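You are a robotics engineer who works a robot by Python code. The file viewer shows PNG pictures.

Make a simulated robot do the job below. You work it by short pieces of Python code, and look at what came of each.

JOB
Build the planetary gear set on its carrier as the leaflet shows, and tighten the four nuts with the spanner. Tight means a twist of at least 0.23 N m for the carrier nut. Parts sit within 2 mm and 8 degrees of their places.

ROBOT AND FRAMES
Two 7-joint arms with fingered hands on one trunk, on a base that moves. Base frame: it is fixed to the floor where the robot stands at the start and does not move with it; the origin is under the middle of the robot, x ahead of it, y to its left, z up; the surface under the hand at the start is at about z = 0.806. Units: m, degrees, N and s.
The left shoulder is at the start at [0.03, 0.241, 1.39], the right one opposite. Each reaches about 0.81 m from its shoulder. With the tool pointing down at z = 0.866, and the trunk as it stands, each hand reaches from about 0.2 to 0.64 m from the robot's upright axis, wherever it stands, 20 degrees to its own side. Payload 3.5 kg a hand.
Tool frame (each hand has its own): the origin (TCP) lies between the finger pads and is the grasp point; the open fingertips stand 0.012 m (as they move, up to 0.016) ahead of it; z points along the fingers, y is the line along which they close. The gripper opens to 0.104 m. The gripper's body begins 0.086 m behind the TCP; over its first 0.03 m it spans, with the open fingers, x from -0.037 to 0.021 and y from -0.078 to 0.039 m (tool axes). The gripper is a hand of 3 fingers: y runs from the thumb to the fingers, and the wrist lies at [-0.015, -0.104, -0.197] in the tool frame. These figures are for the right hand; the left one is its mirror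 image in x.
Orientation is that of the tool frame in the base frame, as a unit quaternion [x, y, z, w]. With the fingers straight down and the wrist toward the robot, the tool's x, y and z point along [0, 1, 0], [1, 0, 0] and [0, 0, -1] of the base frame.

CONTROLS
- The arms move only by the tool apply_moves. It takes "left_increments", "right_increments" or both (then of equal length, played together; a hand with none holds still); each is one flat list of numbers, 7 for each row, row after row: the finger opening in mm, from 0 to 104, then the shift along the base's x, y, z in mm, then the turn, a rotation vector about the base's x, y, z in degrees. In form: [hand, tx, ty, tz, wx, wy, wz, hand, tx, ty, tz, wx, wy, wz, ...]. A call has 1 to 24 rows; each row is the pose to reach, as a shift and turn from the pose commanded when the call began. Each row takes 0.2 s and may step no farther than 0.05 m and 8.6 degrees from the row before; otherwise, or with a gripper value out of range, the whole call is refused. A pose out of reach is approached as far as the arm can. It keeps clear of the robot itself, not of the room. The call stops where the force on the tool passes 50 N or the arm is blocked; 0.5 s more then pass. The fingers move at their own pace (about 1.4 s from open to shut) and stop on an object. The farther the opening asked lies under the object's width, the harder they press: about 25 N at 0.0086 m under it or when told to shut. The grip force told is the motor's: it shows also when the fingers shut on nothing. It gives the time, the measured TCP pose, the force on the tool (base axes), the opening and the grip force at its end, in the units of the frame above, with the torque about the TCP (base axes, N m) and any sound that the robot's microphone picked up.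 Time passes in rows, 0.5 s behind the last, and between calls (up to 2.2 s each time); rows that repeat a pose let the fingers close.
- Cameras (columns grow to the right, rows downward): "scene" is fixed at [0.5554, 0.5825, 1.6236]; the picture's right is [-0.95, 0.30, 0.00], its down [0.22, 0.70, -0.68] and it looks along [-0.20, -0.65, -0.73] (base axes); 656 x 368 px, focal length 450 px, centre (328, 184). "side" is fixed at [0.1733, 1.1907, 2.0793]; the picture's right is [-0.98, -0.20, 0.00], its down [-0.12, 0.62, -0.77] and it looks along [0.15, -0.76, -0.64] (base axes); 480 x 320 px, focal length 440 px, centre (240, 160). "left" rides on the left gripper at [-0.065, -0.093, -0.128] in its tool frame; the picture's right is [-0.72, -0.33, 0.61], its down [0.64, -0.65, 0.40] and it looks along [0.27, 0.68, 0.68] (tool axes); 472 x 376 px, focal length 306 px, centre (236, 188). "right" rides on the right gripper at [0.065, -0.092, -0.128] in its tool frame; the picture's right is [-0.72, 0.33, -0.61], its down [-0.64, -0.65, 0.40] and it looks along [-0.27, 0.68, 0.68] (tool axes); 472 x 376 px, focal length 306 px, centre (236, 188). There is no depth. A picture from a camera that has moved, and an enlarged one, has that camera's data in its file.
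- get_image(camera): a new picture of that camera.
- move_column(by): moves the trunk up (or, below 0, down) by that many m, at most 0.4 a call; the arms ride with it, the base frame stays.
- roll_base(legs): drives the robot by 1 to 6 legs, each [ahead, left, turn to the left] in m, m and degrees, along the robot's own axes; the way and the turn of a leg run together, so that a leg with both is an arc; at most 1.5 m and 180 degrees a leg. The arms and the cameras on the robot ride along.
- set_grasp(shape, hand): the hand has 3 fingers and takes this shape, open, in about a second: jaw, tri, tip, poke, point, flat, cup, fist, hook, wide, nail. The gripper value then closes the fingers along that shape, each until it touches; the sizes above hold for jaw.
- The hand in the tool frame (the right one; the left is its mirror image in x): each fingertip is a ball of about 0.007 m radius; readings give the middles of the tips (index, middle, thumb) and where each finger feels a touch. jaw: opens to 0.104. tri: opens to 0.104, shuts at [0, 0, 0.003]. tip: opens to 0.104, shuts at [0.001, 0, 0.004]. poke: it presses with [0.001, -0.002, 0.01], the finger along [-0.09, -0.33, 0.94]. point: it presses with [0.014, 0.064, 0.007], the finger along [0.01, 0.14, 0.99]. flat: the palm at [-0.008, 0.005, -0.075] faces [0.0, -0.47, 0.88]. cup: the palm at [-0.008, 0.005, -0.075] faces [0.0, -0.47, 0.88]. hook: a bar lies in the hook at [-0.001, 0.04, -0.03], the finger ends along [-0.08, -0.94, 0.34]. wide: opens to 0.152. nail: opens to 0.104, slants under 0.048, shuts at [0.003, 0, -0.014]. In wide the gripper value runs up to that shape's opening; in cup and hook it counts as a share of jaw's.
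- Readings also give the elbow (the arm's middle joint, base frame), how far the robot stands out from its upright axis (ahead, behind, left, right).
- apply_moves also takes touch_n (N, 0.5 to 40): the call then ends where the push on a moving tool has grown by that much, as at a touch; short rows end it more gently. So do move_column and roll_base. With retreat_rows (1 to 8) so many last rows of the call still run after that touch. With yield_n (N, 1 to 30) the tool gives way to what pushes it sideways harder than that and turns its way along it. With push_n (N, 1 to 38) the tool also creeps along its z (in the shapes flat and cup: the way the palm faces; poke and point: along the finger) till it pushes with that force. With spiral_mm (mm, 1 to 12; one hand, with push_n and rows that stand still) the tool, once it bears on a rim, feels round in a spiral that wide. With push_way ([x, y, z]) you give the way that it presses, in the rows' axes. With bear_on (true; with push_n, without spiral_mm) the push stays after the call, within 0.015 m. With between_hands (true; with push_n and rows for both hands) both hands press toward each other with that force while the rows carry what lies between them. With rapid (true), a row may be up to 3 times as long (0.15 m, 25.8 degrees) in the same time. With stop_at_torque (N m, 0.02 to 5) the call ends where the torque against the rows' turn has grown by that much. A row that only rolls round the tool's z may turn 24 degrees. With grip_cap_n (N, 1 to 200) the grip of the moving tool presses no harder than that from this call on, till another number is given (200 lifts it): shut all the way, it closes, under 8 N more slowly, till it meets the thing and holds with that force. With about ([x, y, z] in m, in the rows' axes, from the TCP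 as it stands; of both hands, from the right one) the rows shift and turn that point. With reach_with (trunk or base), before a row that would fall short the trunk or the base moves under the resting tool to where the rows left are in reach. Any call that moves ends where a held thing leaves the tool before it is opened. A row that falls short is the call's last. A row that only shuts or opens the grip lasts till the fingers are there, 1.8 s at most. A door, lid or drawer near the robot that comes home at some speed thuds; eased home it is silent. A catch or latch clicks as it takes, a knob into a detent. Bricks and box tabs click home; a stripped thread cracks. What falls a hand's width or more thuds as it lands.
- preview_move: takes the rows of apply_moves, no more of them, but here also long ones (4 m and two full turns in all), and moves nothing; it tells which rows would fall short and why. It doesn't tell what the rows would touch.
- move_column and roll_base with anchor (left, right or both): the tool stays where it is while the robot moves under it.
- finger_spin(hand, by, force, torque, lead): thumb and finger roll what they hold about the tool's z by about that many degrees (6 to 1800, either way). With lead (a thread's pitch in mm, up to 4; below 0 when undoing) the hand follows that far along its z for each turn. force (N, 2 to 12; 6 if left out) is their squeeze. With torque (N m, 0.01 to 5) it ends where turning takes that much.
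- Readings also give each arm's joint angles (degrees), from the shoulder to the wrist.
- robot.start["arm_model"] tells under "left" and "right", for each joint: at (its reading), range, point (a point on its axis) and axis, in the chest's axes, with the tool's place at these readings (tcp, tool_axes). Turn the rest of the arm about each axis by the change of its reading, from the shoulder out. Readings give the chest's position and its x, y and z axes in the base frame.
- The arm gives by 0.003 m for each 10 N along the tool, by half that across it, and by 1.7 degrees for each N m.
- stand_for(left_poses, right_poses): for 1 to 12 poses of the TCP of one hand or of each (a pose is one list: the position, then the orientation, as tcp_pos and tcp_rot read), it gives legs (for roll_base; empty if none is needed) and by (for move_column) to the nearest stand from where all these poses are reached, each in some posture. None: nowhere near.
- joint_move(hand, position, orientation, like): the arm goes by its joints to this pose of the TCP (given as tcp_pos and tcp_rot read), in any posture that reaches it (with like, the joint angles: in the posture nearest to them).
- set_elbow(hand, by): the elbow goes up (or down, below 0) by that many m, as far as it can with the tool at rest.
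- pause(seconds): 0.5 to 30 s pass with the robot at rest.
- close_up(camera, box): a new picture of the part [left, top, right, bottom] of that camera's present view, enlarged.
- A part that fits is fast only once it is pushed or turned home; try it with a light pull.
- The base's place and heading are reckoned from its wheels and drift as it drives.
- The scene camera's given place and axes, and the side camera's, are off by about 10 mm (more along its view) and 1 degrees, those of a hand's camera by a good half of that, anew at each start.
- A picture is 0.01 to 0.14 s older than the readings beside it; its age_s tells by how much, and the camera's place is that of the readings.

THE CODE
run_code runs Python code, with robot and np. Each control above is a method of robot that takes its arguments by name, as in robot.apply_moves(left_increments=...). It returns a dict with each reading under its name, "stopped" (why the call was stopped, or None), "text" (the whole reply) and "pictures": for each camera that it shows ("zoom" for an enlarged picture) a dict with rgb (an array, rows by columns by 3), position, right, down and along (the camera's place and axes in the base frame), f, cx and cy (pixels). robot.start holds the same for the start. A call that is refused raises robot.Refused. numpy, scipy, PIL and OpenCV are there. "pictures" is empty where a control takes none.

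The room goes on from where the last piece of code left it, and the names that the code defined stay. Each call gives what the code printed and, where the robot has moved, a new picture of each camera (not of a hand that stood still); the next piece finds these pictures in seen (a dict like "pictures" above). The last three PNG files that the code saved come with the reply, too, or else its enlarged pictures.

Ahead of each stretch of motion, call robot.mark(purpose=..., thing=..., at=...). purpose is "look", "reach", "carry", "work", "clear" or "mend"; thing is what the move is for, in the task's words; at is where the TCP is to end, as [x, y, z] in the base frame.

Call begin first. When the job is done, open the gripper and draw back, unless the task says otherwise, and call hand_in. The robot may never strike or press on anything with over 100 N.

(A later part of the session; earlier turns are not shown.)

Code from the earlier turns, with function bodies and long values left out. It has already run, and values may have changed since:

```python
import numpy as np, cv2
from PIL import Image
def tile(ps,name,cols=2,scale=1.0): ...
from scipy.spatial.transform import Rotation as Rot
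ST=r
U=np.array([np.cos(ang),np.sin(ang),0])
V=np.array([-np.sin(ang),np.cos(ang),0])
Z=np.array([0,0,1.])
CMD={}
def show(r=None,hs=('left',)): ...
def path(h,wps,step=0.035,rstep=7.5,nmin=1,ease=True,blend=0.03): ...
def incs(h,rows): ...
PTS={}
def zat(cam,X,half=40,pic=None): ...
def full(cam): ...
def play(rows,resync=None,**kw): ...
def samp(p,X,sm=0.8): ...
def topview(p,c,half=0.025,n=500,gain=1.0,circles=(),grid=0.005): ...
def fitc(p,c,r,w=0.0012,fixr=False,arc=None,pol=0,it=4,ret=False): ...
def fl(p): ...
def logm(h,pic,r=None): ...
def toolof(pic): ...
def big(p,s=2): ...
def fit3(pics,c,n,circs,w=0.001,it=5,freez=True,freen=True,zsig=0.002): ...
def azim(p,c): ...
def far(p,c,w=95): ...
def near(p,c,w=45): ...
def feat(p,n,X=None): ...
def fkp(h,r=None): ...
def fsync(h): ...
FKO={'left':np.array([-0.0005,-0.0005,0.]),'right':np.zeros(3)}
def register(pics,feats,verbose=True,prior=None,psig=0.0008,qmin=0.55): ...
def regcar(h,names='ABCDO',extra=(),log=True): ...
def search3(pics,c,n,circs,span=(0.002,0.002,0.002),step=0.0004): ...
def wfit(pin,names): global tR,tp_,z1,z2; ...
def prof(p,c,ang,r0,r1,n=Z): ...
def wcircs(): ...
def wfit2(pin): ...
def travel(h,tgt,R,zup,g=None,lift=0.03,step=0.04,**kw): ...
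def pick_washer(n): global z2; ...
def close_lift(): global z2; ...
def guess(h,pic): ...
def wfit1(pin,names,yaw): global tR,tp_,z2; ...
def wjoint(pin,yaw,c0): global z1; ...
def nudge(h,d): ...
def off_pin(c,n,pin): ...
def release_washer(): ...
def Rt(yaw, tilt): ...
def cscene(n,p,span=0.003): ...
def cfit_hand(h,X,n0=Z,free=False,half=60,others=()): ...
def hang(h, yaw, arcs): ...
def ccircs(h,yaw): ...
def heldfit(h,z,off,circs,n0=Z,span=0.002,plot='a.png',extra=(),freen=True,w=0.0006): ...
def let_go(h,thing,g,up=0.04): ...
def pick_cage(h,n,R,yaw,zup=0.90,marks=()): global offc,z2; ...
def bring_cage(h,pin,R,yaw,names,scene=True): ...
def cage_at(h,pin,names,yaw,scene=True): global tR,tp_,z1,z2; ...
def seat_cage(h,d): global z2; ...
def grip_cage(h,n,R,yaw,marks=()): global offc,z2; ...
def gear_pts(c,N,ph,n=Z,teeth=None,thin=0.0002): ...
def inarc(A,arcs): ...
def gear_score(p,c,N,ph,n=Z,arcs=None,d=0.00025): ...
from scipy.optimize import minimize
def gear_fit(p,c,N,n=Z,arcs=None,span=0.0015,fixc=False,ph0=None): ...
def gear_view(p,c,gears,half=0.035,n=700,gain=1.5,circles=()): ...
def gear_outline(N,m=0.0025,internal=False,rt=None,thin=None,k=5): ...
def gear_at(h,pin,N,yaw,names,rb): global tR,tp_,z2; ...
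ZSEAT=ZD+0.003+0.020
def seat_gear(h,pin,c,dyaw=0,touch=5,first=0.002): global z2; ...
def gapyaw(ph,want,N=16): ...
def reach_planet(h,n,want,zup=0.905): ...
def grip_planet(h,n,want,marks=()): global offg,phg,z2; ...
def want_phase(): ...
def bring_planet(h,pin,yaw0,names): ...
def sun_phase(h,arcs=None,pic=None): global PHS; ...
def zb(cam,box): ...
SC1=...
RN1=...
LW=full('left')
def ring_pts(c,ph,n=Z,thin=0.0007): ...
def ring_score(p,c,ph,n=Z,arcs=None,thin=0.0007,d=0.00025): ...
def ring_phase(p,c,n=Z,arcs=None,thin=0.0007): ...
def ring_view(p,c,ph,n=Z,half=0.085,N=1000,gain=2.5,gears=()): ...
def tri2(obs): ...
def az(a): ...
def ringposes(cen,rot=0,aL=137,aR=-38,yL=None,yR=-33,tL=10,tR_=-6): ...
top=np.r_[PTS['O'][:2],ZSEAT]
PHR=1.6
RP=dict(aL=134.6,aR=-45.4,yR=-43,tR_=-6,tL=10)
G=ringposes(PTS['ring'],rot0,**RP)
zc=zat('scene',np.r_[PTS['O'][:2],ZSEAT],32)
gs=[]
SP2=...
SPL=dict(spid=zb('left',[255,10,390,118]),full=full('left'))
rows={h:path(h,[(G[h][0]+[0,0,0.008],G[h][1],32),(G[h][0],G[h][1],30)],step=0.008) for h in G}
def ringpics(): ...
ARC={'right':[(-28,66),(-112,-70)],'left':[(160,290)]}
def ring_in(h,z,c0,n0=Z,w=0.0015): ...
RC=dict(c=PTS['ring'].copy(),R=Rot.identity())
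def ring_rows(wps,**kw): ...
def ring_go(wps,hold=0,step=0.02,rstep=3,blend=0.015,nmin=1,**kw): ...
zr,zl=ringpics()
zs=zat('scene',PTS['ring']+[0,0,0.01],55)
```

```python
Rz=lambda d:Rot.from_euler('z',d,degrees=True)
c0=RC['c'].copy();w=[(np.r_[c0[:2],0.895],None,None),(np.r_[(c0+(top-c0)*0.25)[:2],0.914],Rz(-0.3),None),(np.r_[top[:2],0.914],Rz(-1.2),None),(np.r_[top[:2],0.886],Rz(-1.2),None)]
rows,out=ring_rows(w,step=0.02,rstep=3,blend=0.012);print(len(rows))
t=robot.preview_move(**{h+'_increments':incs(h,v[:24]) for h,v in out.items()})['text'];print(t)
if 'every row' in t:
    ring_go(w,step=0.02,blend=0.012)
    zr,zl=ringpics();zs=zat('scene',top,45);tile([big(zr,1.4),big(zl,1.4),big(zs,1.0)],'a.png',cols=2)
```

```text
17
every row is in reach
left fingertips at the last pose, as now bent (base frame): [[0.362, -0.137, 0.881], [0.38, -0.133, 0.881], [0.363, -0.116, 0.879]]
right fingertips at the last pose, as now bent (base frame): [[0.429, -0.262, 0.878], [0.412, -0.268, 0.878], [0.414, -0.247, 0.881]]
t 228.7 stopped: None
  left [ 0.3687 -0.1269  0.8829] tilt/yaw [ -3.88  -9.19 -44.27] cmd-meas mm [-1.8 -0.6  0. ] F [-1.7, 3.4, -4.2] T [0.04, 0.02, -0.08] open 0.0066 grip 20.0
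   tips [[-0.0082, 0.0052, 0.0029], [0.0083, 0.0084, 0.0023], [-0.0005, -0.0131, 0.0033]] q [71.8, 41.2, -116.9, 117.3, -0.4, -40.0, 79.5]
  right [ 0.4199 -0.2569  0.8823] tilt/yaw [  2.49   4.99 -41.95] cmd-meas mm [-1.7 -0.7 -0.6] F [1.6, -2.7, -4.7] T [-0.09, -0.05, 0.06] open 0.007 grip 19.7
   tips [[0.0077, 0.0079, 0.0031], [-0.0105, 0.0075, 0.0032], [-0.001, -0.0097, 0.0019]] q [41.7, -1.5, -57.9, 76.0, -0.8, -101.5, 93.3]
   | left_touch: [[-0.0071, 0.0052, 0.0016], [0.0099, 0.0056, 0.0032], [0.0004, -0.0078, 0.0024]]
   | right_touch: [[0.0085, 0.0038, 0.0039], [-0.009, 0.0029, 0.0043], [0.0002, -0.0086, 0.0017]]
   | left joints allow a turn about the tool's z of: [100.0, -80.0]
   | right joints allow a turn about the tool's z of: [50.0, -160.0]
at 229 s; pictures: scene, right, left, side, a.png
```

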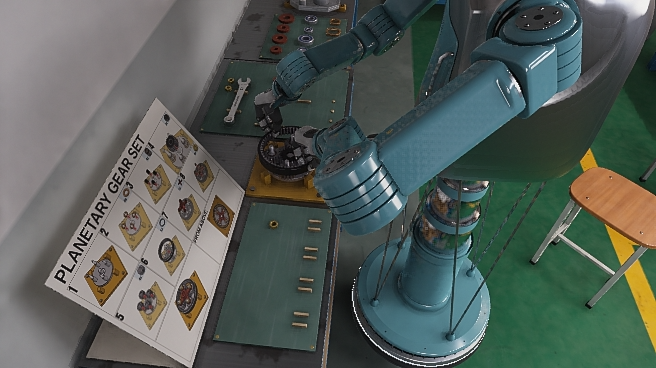

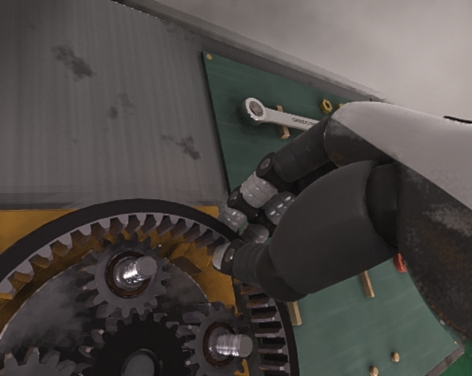

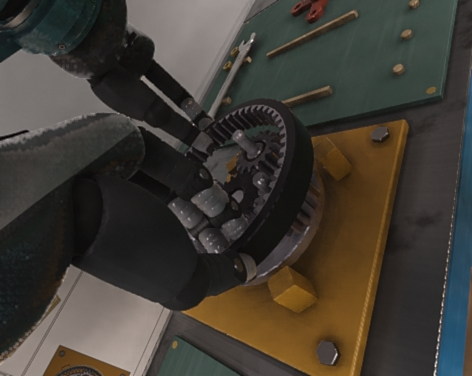

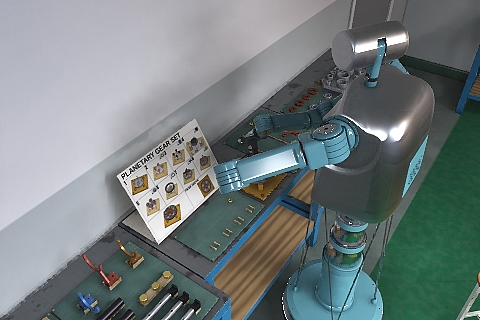

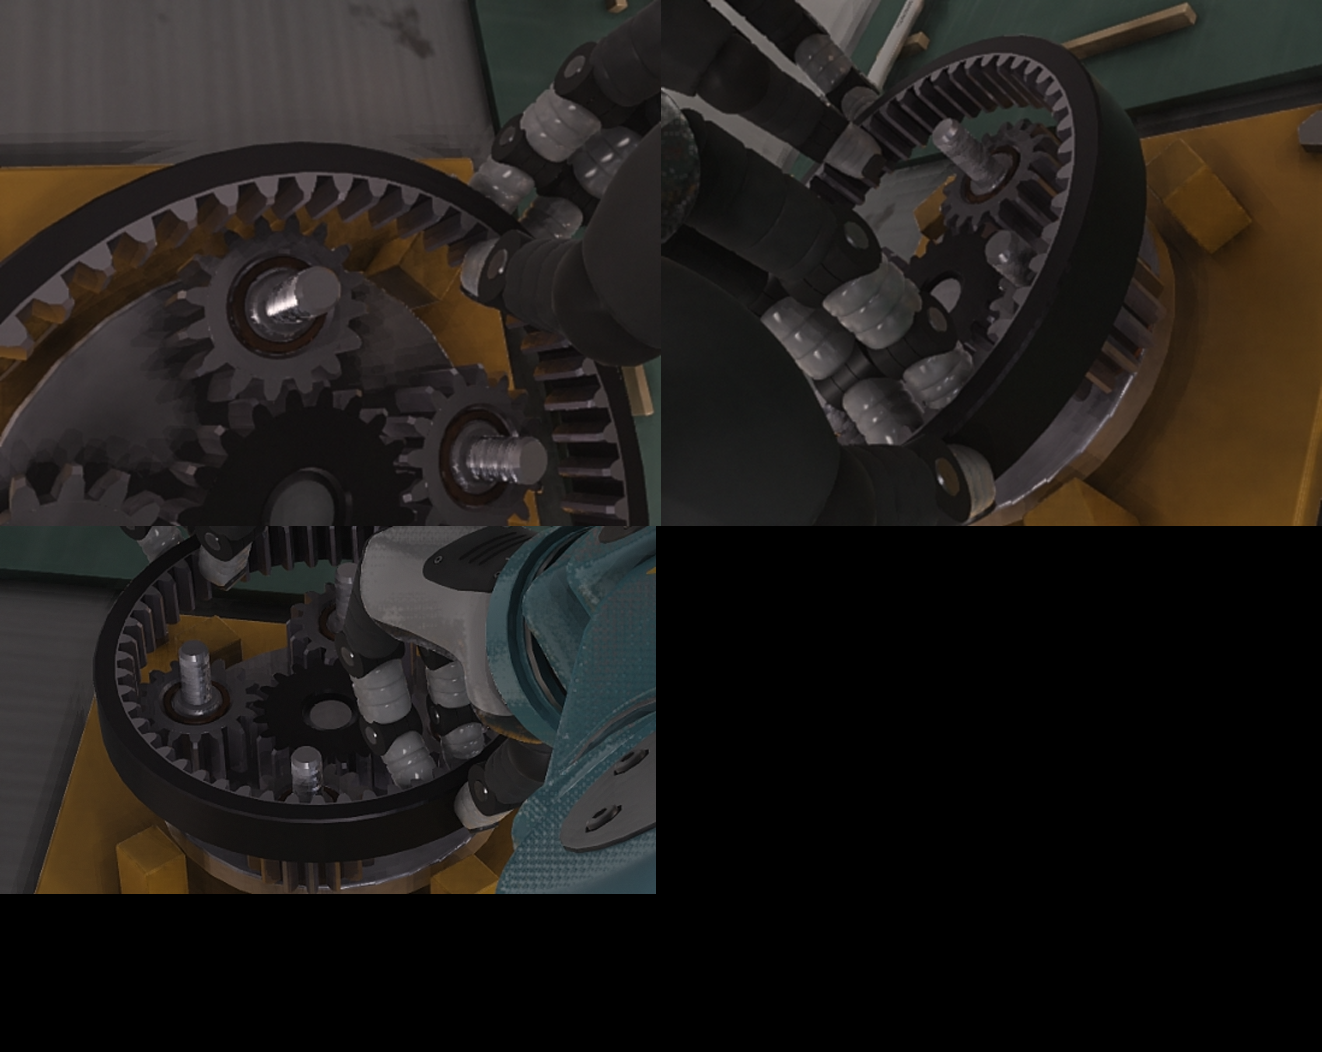

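```python
def ring_state(c0,verbose=True,w=0.002):
    global zr,zl,zs
    zr,zl=ringpics();zs=zat('scene',top,45)
    regcar('right',['B','D','O'],[zr]);regcar('left',['D','C','dotR_nl'],[zl])
    circs=[(0.06879,0,ARC['right'],-1,0),(0.06879,0,ARC['left'],-1,1),(0.06879,0,[(-35,125)],-1,2)]
    c_,n_,q=fit3([zr,zl,zs],c0,Z,circs,w=w,it=8,zsig=0.02)
    phs=[ring_phase(z,c_,n_,arcs=a) for z,a in((zr,ARC['right']),(zl,ARC['left']),(zs,[(-35,125)]))]
    print('ring',c_,'off u,v',((c_-top)@U*1e3).round(2),((c_-top)@V*1e3).round(2),'above seat',round((c_[2]-ZSEAT)*1e3,1),'tilt',np.degrees([n_@U,n_@V]).round(2),q,[(float(a),float(b)) for a,b in phs])
    for k,z in enumerate((zr,zl,zs)):
        c1,n1,q1=fit3([z],c_,n_,[circs[k][:4]],w=0.0008,it=4,freez=False,freen=False);print('  view',k,((c1-c_)*1e3).round(2),q1)
    ph_=np.mean([(a+3.46)%6.923-3.46 for a,b in phs[:1]+phs[2:]])
    tile([ring_view(z,c_,ph_,n_,N=620) for z in(zr,zl,zs)],'a.png',cols=3);return c_,n_,ph_
cR,nR,phR=ring_state(np.r_[top[:2],0.8835]+[0.0015,0,0])
```

```text
skip [ 0.433 -0.21   0.882] 0.53 12.3
  skip [ 0.392 -0.192  0.857] 0.27 13.0
view shift mm [-0.18  0.39 -0.11] resid [ 0.1 -0.1] [(0.67, 19.0)]
true tcp [ 0.4193 -0.2576  0.8824] cmd-true mm [-1.18  0.01 -0.76] fk-true [-0.7 -0.6  0.1]
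view shift mm [-0.39 -0.22 -0.33] resid [-0.2 -0.4  0.2 -0.1  0.   1.6] [(0.76, 20.3), (0.79, 19.9), (0.9, 24.6)]
true tcp [ 0.3674 -0.1273  0.883 ] cmd-true mm [-0.49 -0.27 -0.12] fk-true [-0.2  0.9  0.8]
ring [ 0.3934 -0.1902  0.8863] off u,v 0.45 1.96 above seat 27.2 tilt [0.45 0.96] 0.42 [(0.3, 18.2), (6.85, 10.4), (0.25, 13.4)]
  view 0 [ 0.08 -0.05  0.  ] 0.48
  view 1 [-0.26 -0.18  0.  ] 0.48
  view 2 [ 0. -0.  0.] 0.5
at 229 s; pictures: a.png
```

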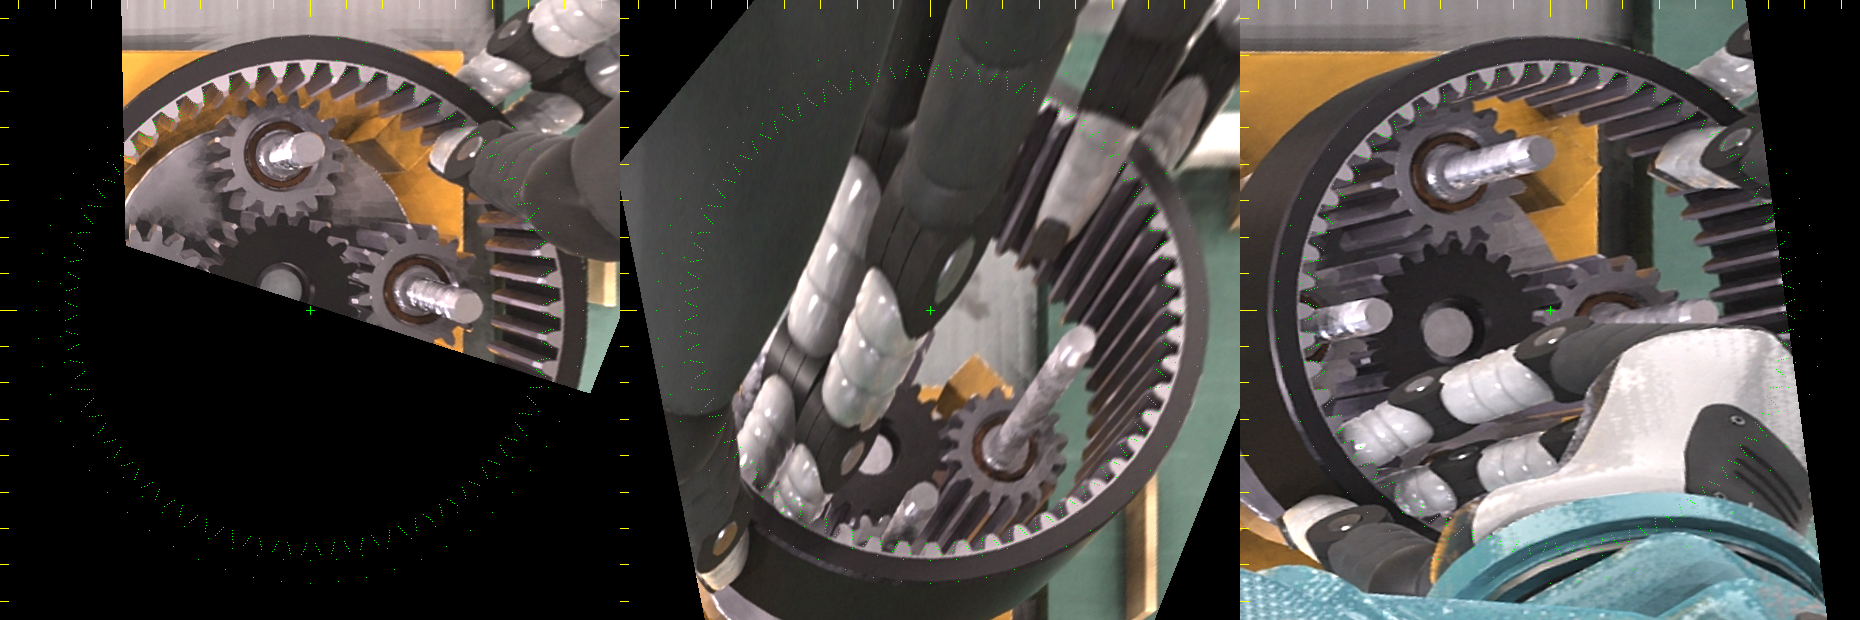

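```python
def ring_fix(cR,nR,phR,zt,want=-0.35):
    RC['c']=cR.copy();RC['R']=Rot.identity()
    dR=Rz(want-phR)*Rot.from_rotvec(np.cross(nR,Z));return (np.r_[top[:2],zt],dR,None)
ring_go([ring_fix(cR,nR,0.18,ZSEAT+0.0225)],nmin=2,hold=1)
cR,nR,phR=ring_state(np.r_[top[:2],ZSEAT+0.0225],w=0.0015)
```

```text
t 229.7 stopped: None
  left [ 0.3659 -0.1287  0.878 ] tilt/yaw [ -3.32  -9.28 -44.9 ] cmd-meas mm [ 0.4 -0.1  0.6] F [-0.9, 3.6, -3.2] T [0.06, 0.04, 0.0] open 0.0066 grip 20.0
   tips [[-0.0082, 0.0052, 0.0029], [0.0083, 0.0084, 0.0023], [-0.0005, -0.0131, 0.0033]] q [71.3, 40.5, -117.0, 116.6, -0.7, -40.2, 79.0]
  right [ 0.4161 -0.2588  0.8775] tilt/yaw [  3.43   5.16 -42.38] cmd-meas mm [ 0.3 -0.6 -1. ] F [1.7, -4.0, -4.1] T [-0.07, -0.04, 0.06] open 0.007 grip 19.8
   tips [[0.0077, 0.0079, 0.0031], [-0.0105, 0.0075, 0.0032], [-0.001, -0.0097, 0.0019]] q [40.8, -1.0, -57.5, 76.4, -0.8, -100.5, 93.9]
   | left_touch: [[-0.0071, 0.0055, 0.0018], [0.0105, 0.0059, 0.0028], [-0.0002, -0.0079, 0.0034]]
   | right_touch: [[0.0078, 0.0036, 0.0042], [-0.0086, 0.0029, 0.0038], [0.0013, -0.0089, 0.0011]]
   | left joints allow a turn about the tool's z of: [100.0, -80.0]
   | right joints allow a turn about the tool's z of: [50.0, -160.0]
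  skip [ 0.433 -0.21   0.882] 0.52 12.9
  skip [ 0.392 -0.192  0.857] 0.41 12.5
view shift mm [ 1.02 -0.02 -0.33] resid [-0.2  0. ] [(0.78, 19.9)]
true tcp [ 0.4174 -0.2592  0.8765] cmd-true mm [-0.98 -0.18  0.01] fk-true [-0.5  0.9  0.6]
view shift mm [-0.11 -0.11 -0.49] resid [-0.  -0.5  0.  -0.   0.1  1.3] [(0.71, 19.9), (0.83, 19.4), (0.89, 24.9)]
true tcp [ 0.3659 -0.1285  0.878 ] cmd-true mm [ 0.4  -0.39  0.58] fk-true [0.2 1.1 1.2]
ring [ 0.3918 -0.1919  0.8808] off u,v -0.29 -0.23 above seat 21.7 tilt [0.08 0.17] 0.4 [(0.15, 21.5), (0.2, 15.1), (0.2, 12.8)]
  view 0 [-0.39  0.18  0.  ] 0.52
  view 1 [-0.   -0.06  0.  ] 0.5
  view 2 [ 0.02 -0.04  0.  ] 0.63
at 230 s; pictures: scene, right, left, side, a.png
```

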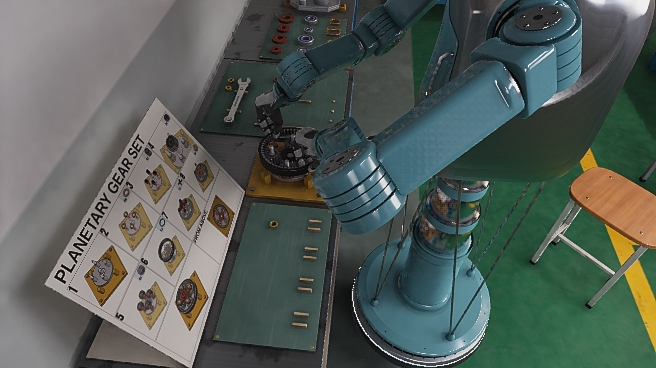

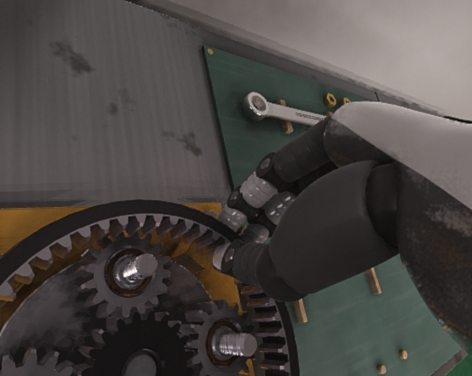

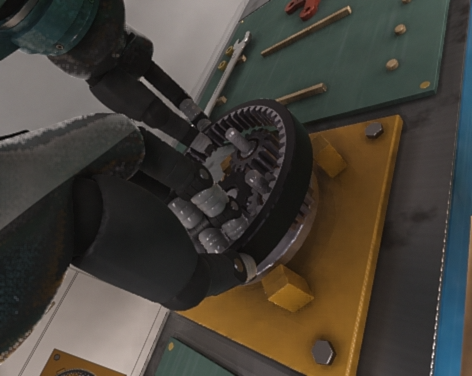

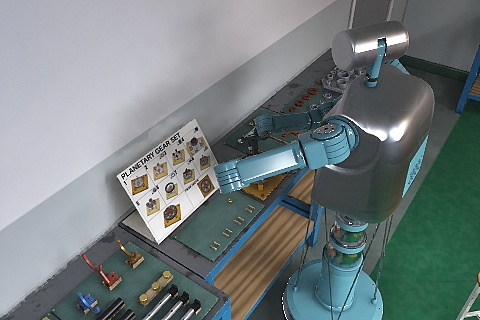

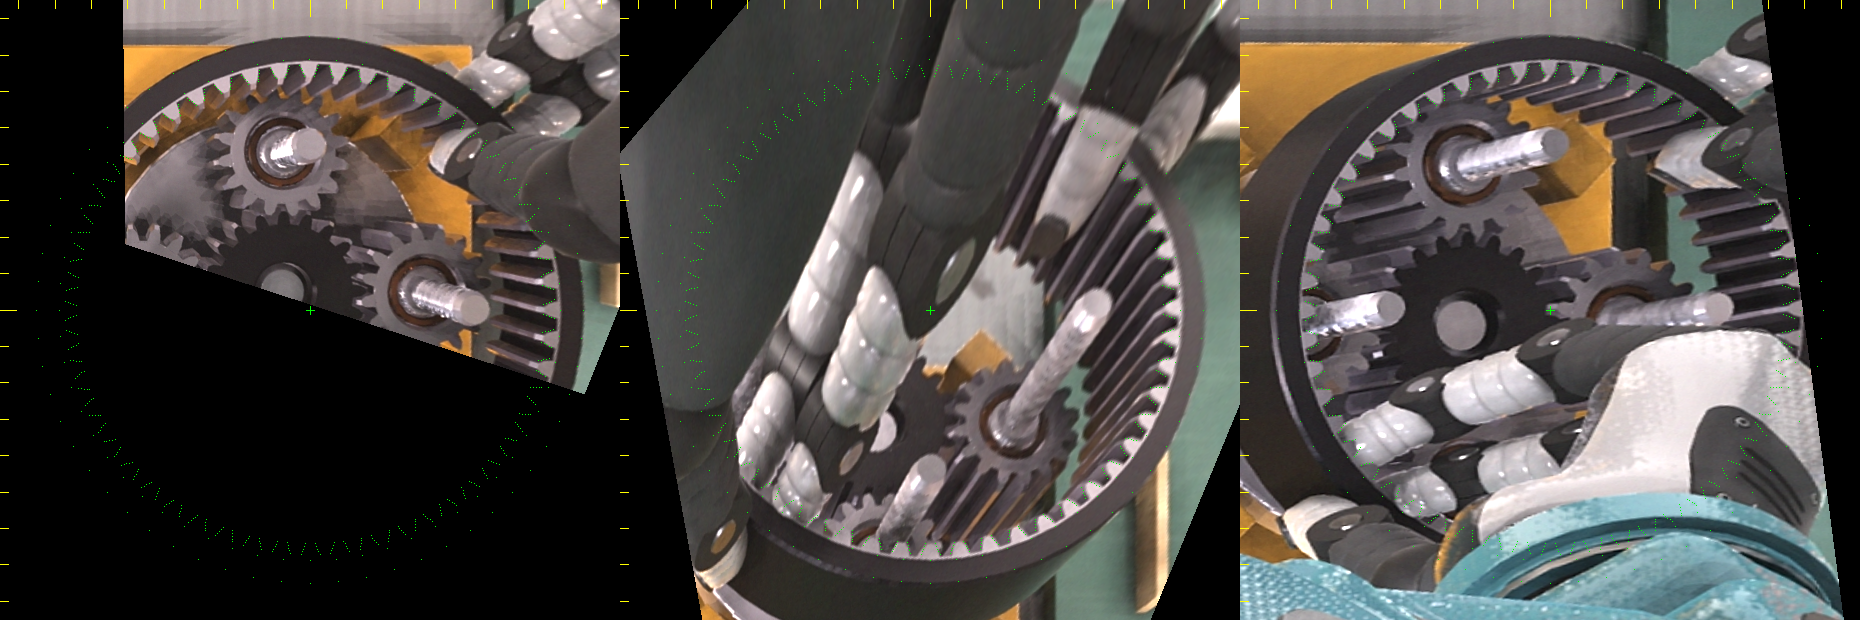

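```python
w0=ring_fix(cR,nR,0.18,ZSEAT+0.0212)
rows,out=ring_rows([w0],step=0.01,rstep=3,nmin=1)
rows_=[w0]*2+[(np.r_[top[:2],ZSEAT+z_*1e-3],w0[1],None) for z_ in(19.5,17.5,15,11.5,8,4.5,2,0.3)]
out={}
for h in('left','right'):
    o=CMD[h]['p']-RC['c'];out[h]=[(p+R.apply(o),R*CMD[h]['R'],0) for p,R,_ in rows_]
play(out,touch_n=6);show(hs=('left','right'))
zr,zl=ringpics();zs=zat('scene',top,45);tile([big(zr,1.4),big(zl,1.4),big(zs,1.0)],'a.png',cols=2)
```

```text
t 232.1 stopped: None
  left [ 0.3681 -0.1289  0.8597] tilt/yaw [ -2.48  -9.41 -45.78] cmd-meas mm [-0.8  0.4 -2.4] F [-2.2, 3.1, -3.2] T [0.03, 0.01, -0.08] open 0.0058 grip 20.1
   tips [[-0.0064, 0.0065, 0.0035], [0.0092, 0.0084, 0.0026], [0.0011, -0.0134, 0.0022]] q [68.8, 39.1, -117.4, 112.5, -3.9, -38.2, 80.2]
  right [ 0.4169 -0.2608  0.8559] tilt/yaw [  3.6    5.04 -42.83] cmd-meas mm [-0.8  1.3 -0.9] F [1.8, -3.4, -4.9] T [-0.06, -0.02, 0.0] open 0.007 grip 20.2
   tips [[0.0077, 0.0079, 0.0031], [-0.0105, 0.0075, 0.0032], [0.0007, -0.0091, 0.0015]] q [39.7, -1.5, -57.9, 72.6, -1.9, -96.7, 95.2]
   | left_touch: [[-0.0062, 0.0049, 0.0028], [0.0095, 0.0058, 0.0029], [0.0014, -0.0082, 0.0042]]
   | right_touch: [[0.0081, 0.0038, 0.0042], [-0.0078, 0.0025, 0.0043], [0.0009, -0.0091, 0.001]]
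   | left joints allow a turn about the tool's z of: [100.0, -90.0]
   | right joints allow a turn about the tool's z of: [50.0, -160.0]
at 232 s; pictures: scene, right, left, side, a.png
```

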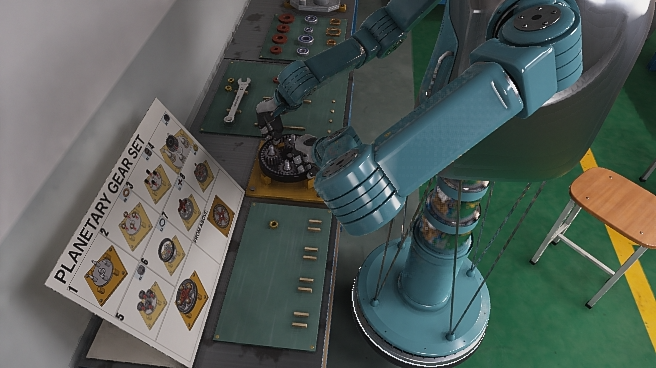

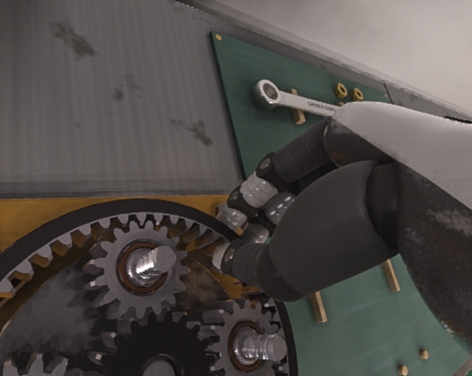

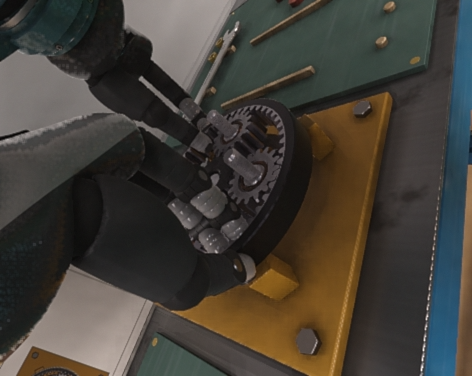

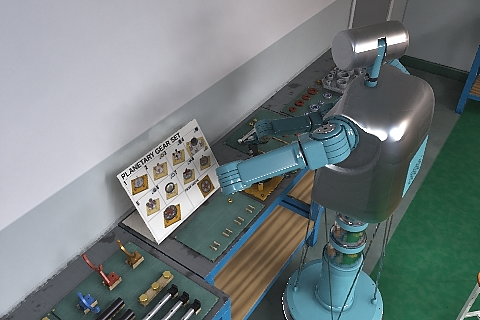

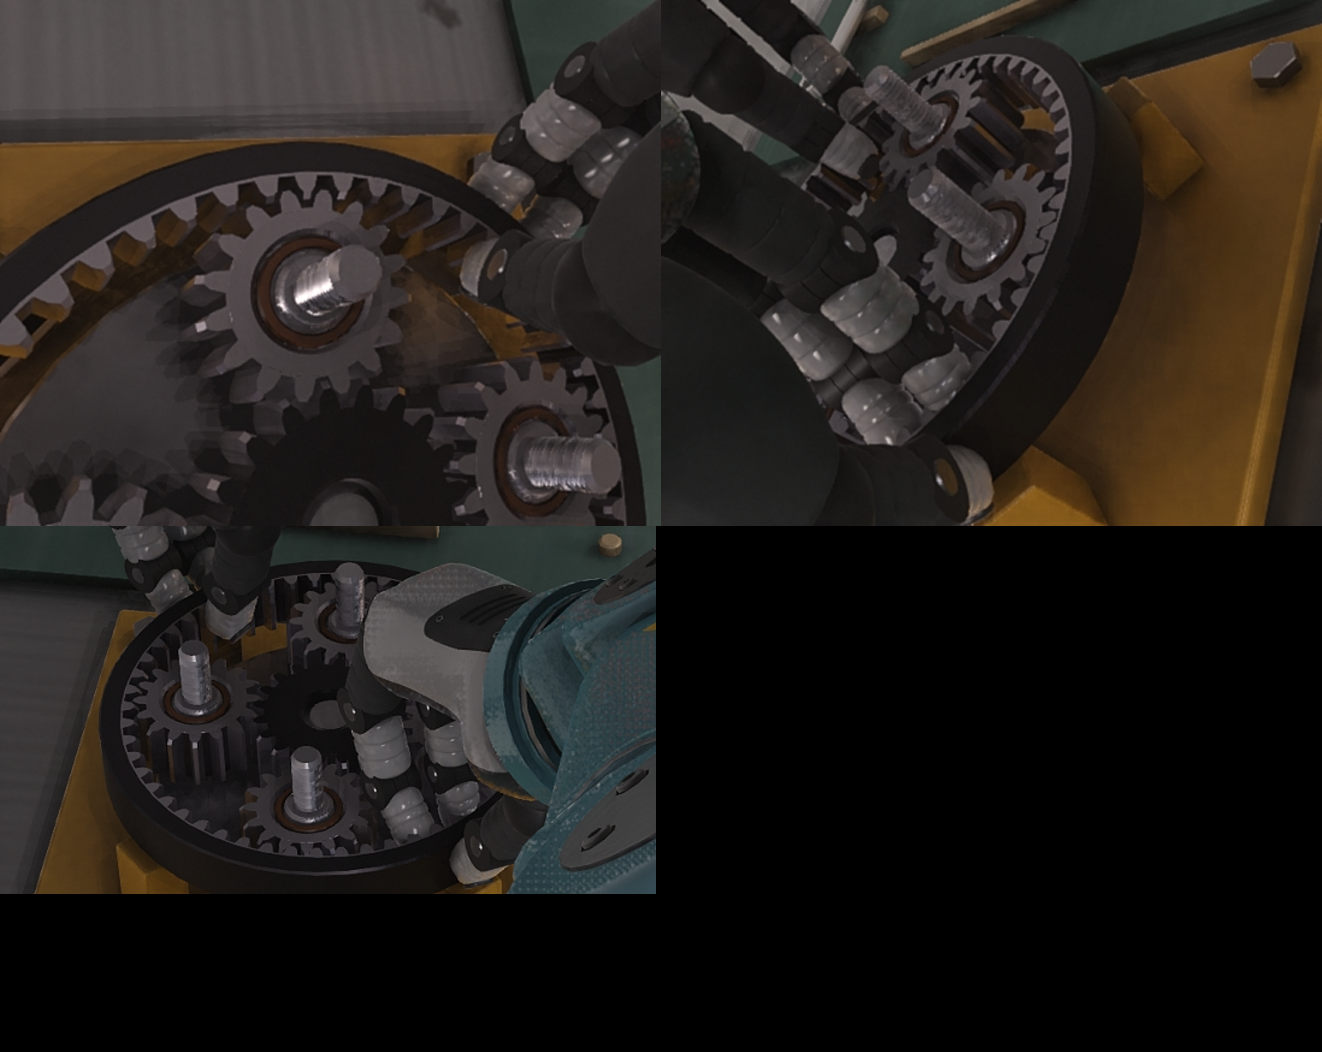

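```python
play({'left':[(CMD['left']['p']-[0,0,d],CMD['left']['R'],0) for d in(0.0015,0.0026,0.0026,0.0026)],'right':[(CMD['right']['p']-[0,0,d],CMD['right']['R'],0) for d in(0.001,0.0017,0.0017,0.0017)]},touch_n=9);show(hs=('left','right'))
cR,nR,phR=ring_state(np.r_[top[:2],ZSEAT],w=0.0015)
```

```text
t 233.0 stopped: None
  left [ 0.3669 -0.1278  0.8572] tilt/yaw [ -2.55  -9.5  -45.77] cmd-meas mm [ 0.4 -0.7 -2.5] F [-1.5, 2.3, -1.5] T [0.07, 0.03, -0.05] open 0.0058 grip 19.4
   tips [[-0.0064, 0.0065, 0.0035], [0.0092, 0.0084, 0.0026], [0.0011, -0.0134, 0.0022]] q [68.6, 39.0, -117.3, 112.3, -4.2, -38.2, 80.2]
  right [ 0.416  -0.2601  0.8561] tilt/yaw [  3.54   4.94 -42.72] cmd-meas mm [ 0.1  0.6 -2.8] F [1.1, -3.3, -1.5] T [-0.06, -0.04, 0.05] open 0.007 grip 19.9
   tips [[0.0077, 0.0079, 0.0031], [-0.0105, 0.0075, 0.0032], [-0.0013, -0.0105, 0.0027]] q [39.6, -1.5, -57.8, 72.6, -2.0, -96.5, 95.2]
   | left_mean force: [-1.59, 2.64, -1.11]
   | left_touch: [[-0.006, 0.005, 0.0029], [0.0103, 0.0057, 0.002], [0.0003, -0.0079, 0.0027]]
   | right_mean force: [1.87, -2.97, -2.61]
   | right_touch: [[0.0079, 0.0041, 0.0043], [-0.0088, 0.0027, 0.0039], [0.0015, -0.0088, 0.0011]]
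   | left joints allow a turn about the tool's z of: [100.0, -90.0]
   | right joints allow a turn about the tool's z of: [50.0, -160.0]
  skip [ 0.392 -0.192  0.857] 0.32 10.3
view shift mm [ 0.88  0.53 -0.1 ] resid [-0.2 -0.4 -0.   0.2] [(0.67, 15.2), (0.73, 18.8)]
true tcp [ 0.4174 -0.26    0.8549] cmd-true mm [-1.29  0.48 -1.61] fk-true [-0.1  0.2 -0.3]
view shift mm [-0.07 -0.39 -0.7 ] resid [ 0.3 -0.9 -0.3  0.2  0.2  2. ] [(0.59, 15.8), (0.8, 19.6), (0.84, 24.2)]
true tcp [ 0.3676 -0.1284  0.8562] cmd-true mm [-0.31 -0.09 -1.52] fk-true [0.3 1.  0. ]
ring [ 0.3929 -0.1924  0.8589] off u,v 0.95 -0.33 above seat -0.2 tilt [ 0.   -0.37] 0.49 [(6.1, 17.7), (5.85, 12.0), (5.9, 11.9)]
  view 0 [-0.04  0.08  0.  ] 0.59
  view 1 [-0.02 -0.01  0.  ] 0.45
  view 2 [ 0.08 -0.08  0.  ] 0.63
at 233 s; pictures: scene, side, a.png
```

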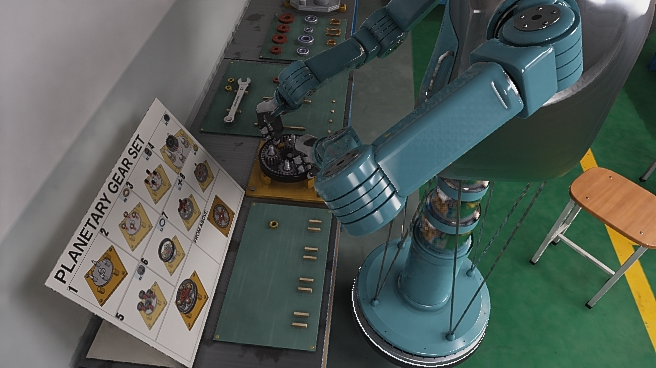

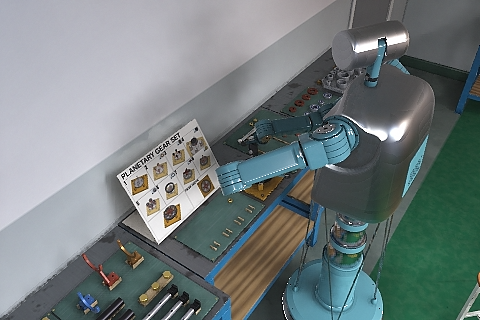

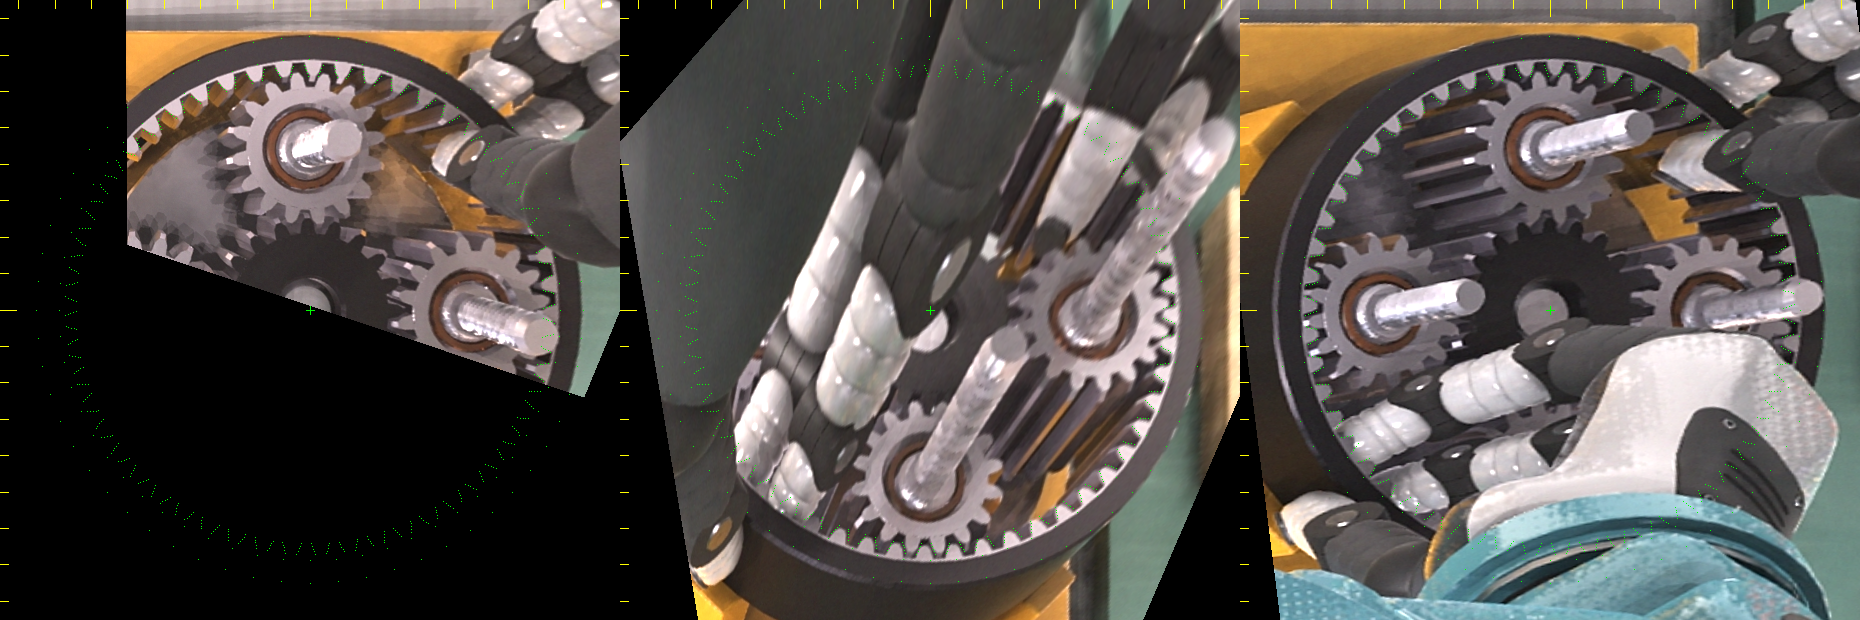

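```python
X=PTS['spd'];print({k:PTS[k] for k in PTS if k.startswith('sp')})
Xa=np.r_[X[:2],0.8138]
ims=[topview(p,Xa,0.065,600,1.8,circles=[(np.r_[PTS[k][:2],0.8138],0.0055) for k in('sp_f','sp_l','sp_n','sp_r')],grid=0.01) for p in(SC1['spid'],SP2['spid'],SPL['spid'])]
ims+=[topview(p,X,0.03,600,1.8,circles=[(X,0.015)],grid=0.005) for p in(SC1['spid'],SP2['spid'],SPL['spid'])]
tile(ims,'a.png',cols=3)
```

```text
{'sp_f': array([ 0.334 , -0.5725,  0.8141]), 'sp_l': array([ 0.3131, -0.5121,  0.8141]), 'sp_n': array([ 0.2529, -0.5334,  0.8141]), 'sp_r': array([ 0.2745, -0.5939,  0.8141]), 'spd': array([ 0.2938, -0.5531,  0.8278]), 'spr': array([ 0.507, -0.414,  0.822])}
at 233 s; pictures: a.png
```

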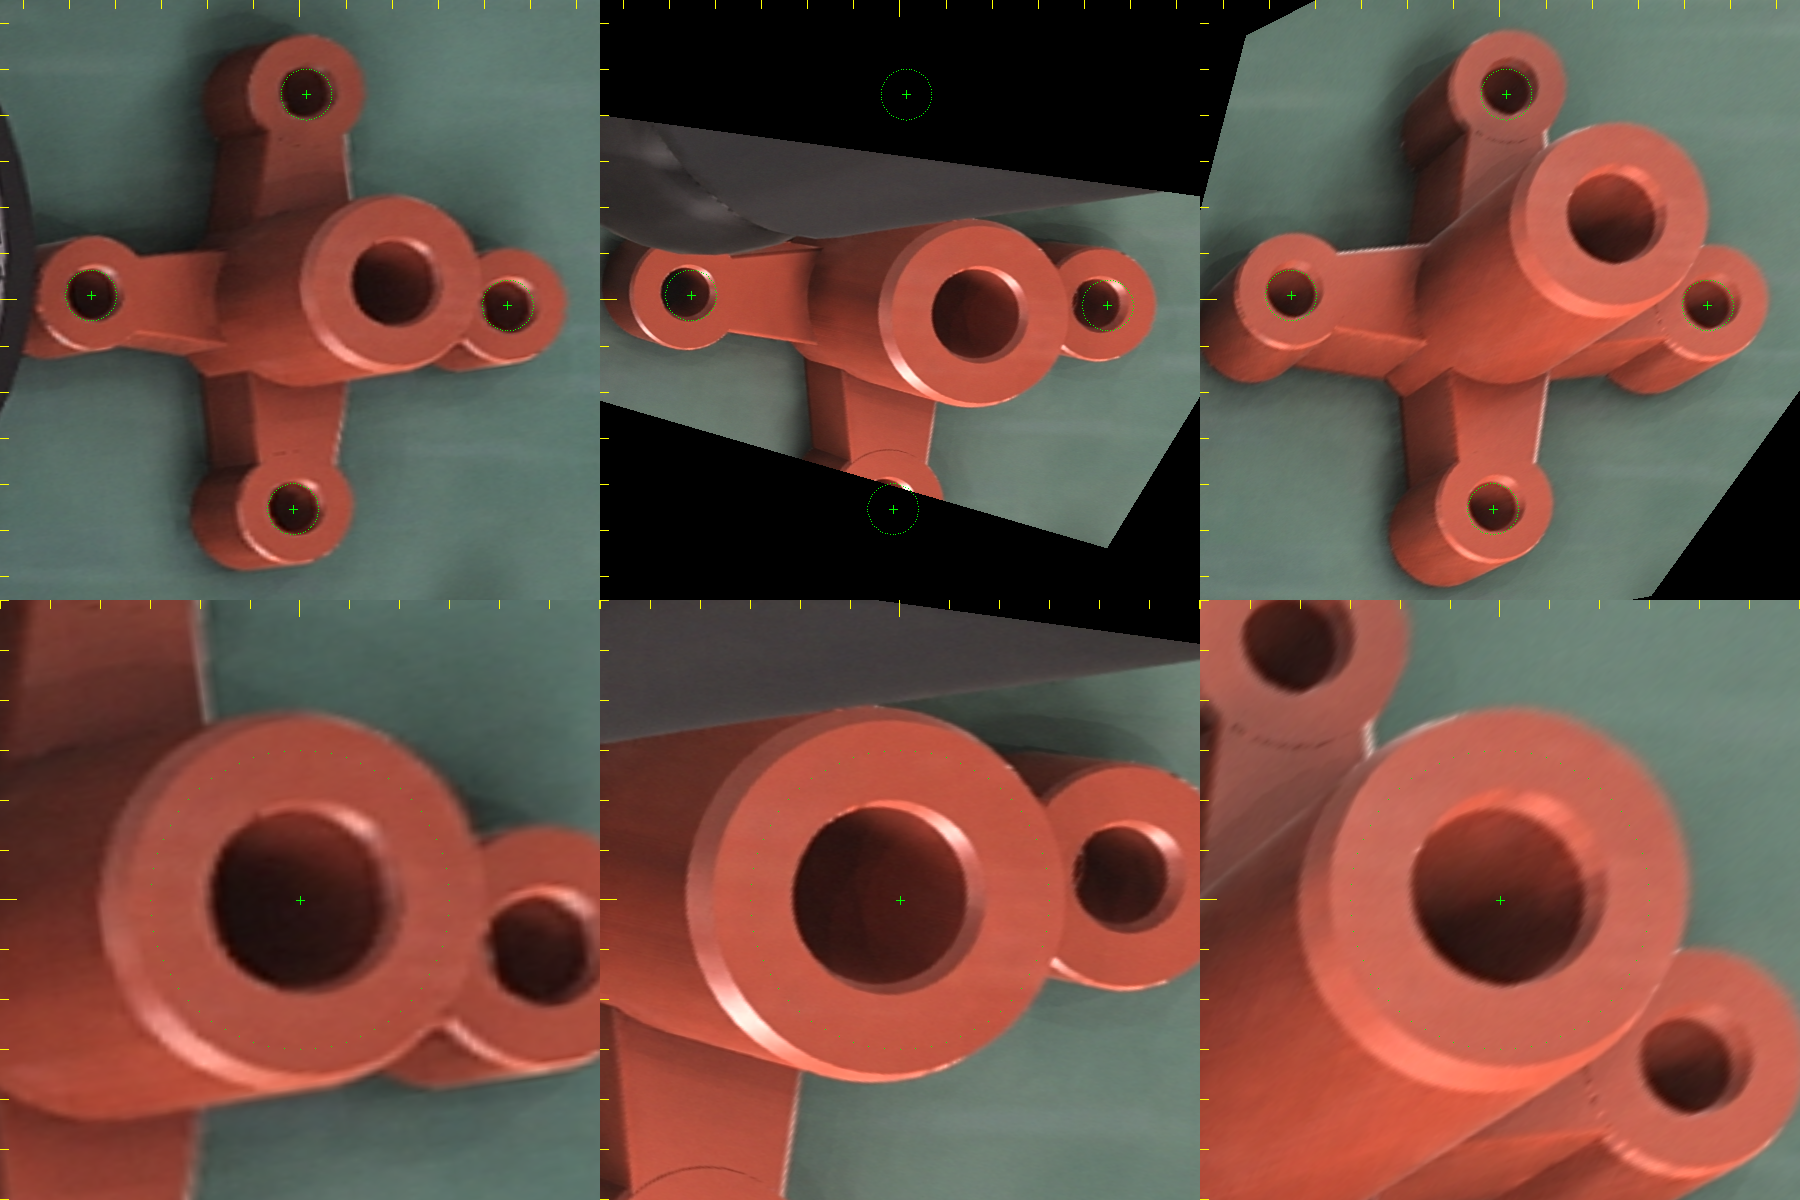

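```python
for p in(SC1['spid'],SP2['spid'],SPL['spid']):
    a=fitc(p,PTS['spd'],0.0175,w=0.002,arc=far(p,PTS['spd'],85));b=fitc(p,PTS['spd'],0.0095,w=0.002,arc=[(azim(p,PTS['spd'])+100,azim(p,PTS['spd'])+260)]);print(a,b)
p=SP2['spid'];X=np.r_[PTS['sp_l'][:2],0.8138];print(fitc(p,X,0.0115,w=0.0015,arc=[(60,240)]),fitc(p,X,0.0063,w=0.001,arc=[(0,180)]),prof(p,fitc(p,X,0.0063,w=0.001,arc=[(0,180)])[0],-90,0.004,0.008))
ZN=0.8142
def hexpts(c,ph,af=0.017,k=7,L=0.0036):
    P=[];D=[];A=[]
    for i in range(6):
        d=az(ph+60*i);t=np.cross(Z,d)
        for s in np.linspace(-L,L,k): P.append(c+d*af/2+t*s);D.append(d);A.append((ph+60*i)%360)
    return np.array(P),np.array(D),np.array(A)
def hex_score(p,c,ph,af=0.017,d=0.00025,arcs=None):
    P,D,A=hexpts(np.array(c),ph,af);m=inarc(A,arcs);P=P[m];D=D[m]
    return np.nanmean(np.minimum(np.linalg.norm(samp(p,P+D*d)-samp(p,P-D*d),axis=1),25))
def hex_fit(p,c,span=0.002,af=0.017,arcs=None,fixc=False):
    c=np.array(c,float);g=[0] if fixc else np.arange(-span,span+1e-9,0.0004)
    s,du,dv,ph=max((hex_score(p,c+du*U+dv*V,ph,af,0.0004,arcs),du,dv,ph) for du in g for dv in g for ph in np.arange(0,60,4.))
    f=lambda x:-hex_score(p,c+(0 if fixc else (x[0]*U+x[1]*V)*1e-3),x[2],af,0.0002,arcs);x0=np.array([du*1e3,dv*1e3,ph])
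    r=minimize(f,x0,method='Nelder-Mead',options=dict(initial_simplex=[x0,x0+[.25,0,0],x0+[0,.25,0],x0+[0,0,2]],xatol=0.02,fatol=0.01))
    return c+(0 if fixc else (r.x[0]*U+r.x[1]*V)*1e-3),round(r.x[2]%60,1),round(-r.fun,1)
def hex_view(p,c,ph,half=0.018,n=450,gain=1.8,af=0.017):
    im=topview(p,np.array(c),half,n,gain,circles=[(c,0.005)]);k=(n-1)/(2*half)
    for X in hexpts(np.array(c),ph,af)[0]:
        d=X-c;cv2.circle(im,(int(round((half-d@V)*k)),int(round((half-d@U)*k))),1,(0,255,0),-1)
    return im
NPH={};ims=[]
for n,p in(('n1',LW),('n2',RN1['nuts']),('n3',RN1['nuts']),('n4',SC1['spid'])):
    c_,ph_,s=hex_fit(p,np.r_[PTS[n][:2],ZN]);print(n,c_,c_-PTS[n],ph_,s);NPH[n]=ph_;ims.append(hex_view(p,c_,ph_))
tile(ims,'a.png',cols=4)
```

```text
(array([ 0.2941, -0.5525,  0.8278]), np.float64(0.01889262799847357), np.float64(0.46)) (array([ 0.2939, -0.5533,  0.8278]), np.float64(0.009199072161960553), np.float64(0.67))
(array([ 0.2953, -0.5512,  0.8278]), np.float64(0.01872243085671657), np.float64(0.65)) (array([ 0.2949, -0.5516,  0.8278]), np.float64(0.009009946362529503), np.float64(0.87))
(array([ 0.2946, -0.5537,  0.8278]), np.float64(0.01856998615073878), np.float64(0.4)) (array([ 0.2945, -0.5538,  0.8278]), np.float64(0.009093434810312617), np.float64(0.5))
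(array([ 0.3141, -0.5114,  0.8138]), np.float64(0.012470794636930476), np.float64(0.87)) (array([ 0.3142, -0.5112,  0.8138]), np.float64(0.005302170909161909), np.float64(0.88)) [(5.24, 8.2)]
n1 [ 0.4746 -0.0341  0.8142] [ 0.0004 -0.0006  0.0001] 58.5 15.0
n2 [ 0.4693 -0.6063  0.8142] [-0.0003 -0.0003  0.    ] 13.5 25.0
n3 [ 0.484  -0.5696  0.8142] [-0.0005  0.0001  0.    ] 52.2 25.0
n4 [ 0.1981 -0.5607  0.8142] [-0.      0.0006  0.    ] 54.8 14.5
at 233 s; pictures: a.png
```

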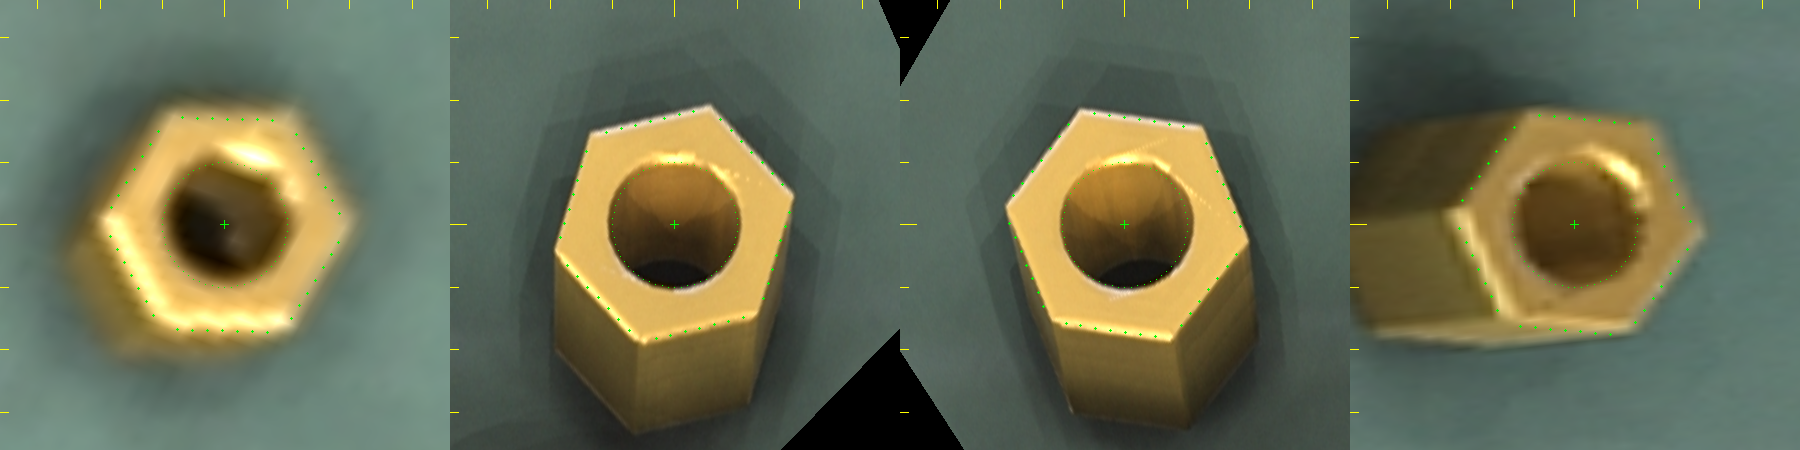

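```python
PTS['spd']=np.array([0.2942,-0.5530,0.8278])
robot.mark(purpose="clear",thing="ring gear",at=fl(CMD['right']['p']+[0,0,0.05]))
d=-0.001*U
play({h:[(CMD[h]['p']+d,CMD[h]['R'],0),(CMD[h]['p']+d+[0,0,0.0005],CMD[h]['R'],0),(CMD[h]['p']+d+[0,0,0.0005],CMD[h]['R'],19)] for h in('left','right')});show(hs=('left','right'))
```

```text
t 234.9 stopped: None
  left [ 0.3661 -0.1284  0.8559] tilt/yaw [ -2.56  -9.5  -45.66] cmd-meas mm [ 0.2  0.3 -0.7] F [-0.7, -0.4, 0.4] T [-0.04, 0.0, -0.03] open 0.0198 grip 0.0
   tips [[-0.0083, 0.0165, 0.0041], [0.0092, 0.0159, 0.0044], [-0.0001, -0.0184, 0.0024]] q [68.2, 39.0, -117.1, 112.3, -4.5, -38.4, 80.3]
  right [ 0.4147 -0.258   0.8541] tilt/yaw [  3.58   5.2  -42.71] cmd-meas mm [ 0.5 -1.1 -0.3] F [0.0, 0.4, 0.3] T [0.0, 0.01, 0.0] open 0.0177 grip 0.1
   tips [[0.0085, 0.017, 0.0037], [-0.0082, 0.0167, 0.0037], [-0.0003, -0.0178, 0.0032]] q [39.3, -1.5, -57.8, 72.7, -1.9, -96.6, 95.3]
   | left_touch: [[-0.0112, 0.0252, 0.0012], -, -]
   | left joints allow a turn about the tool's z of: [100.0, -90.0]
   | right joints allow a turn about the tool's z of: [50.0, -160.0]
at 235 s; pictures: scene, right, left, side
```

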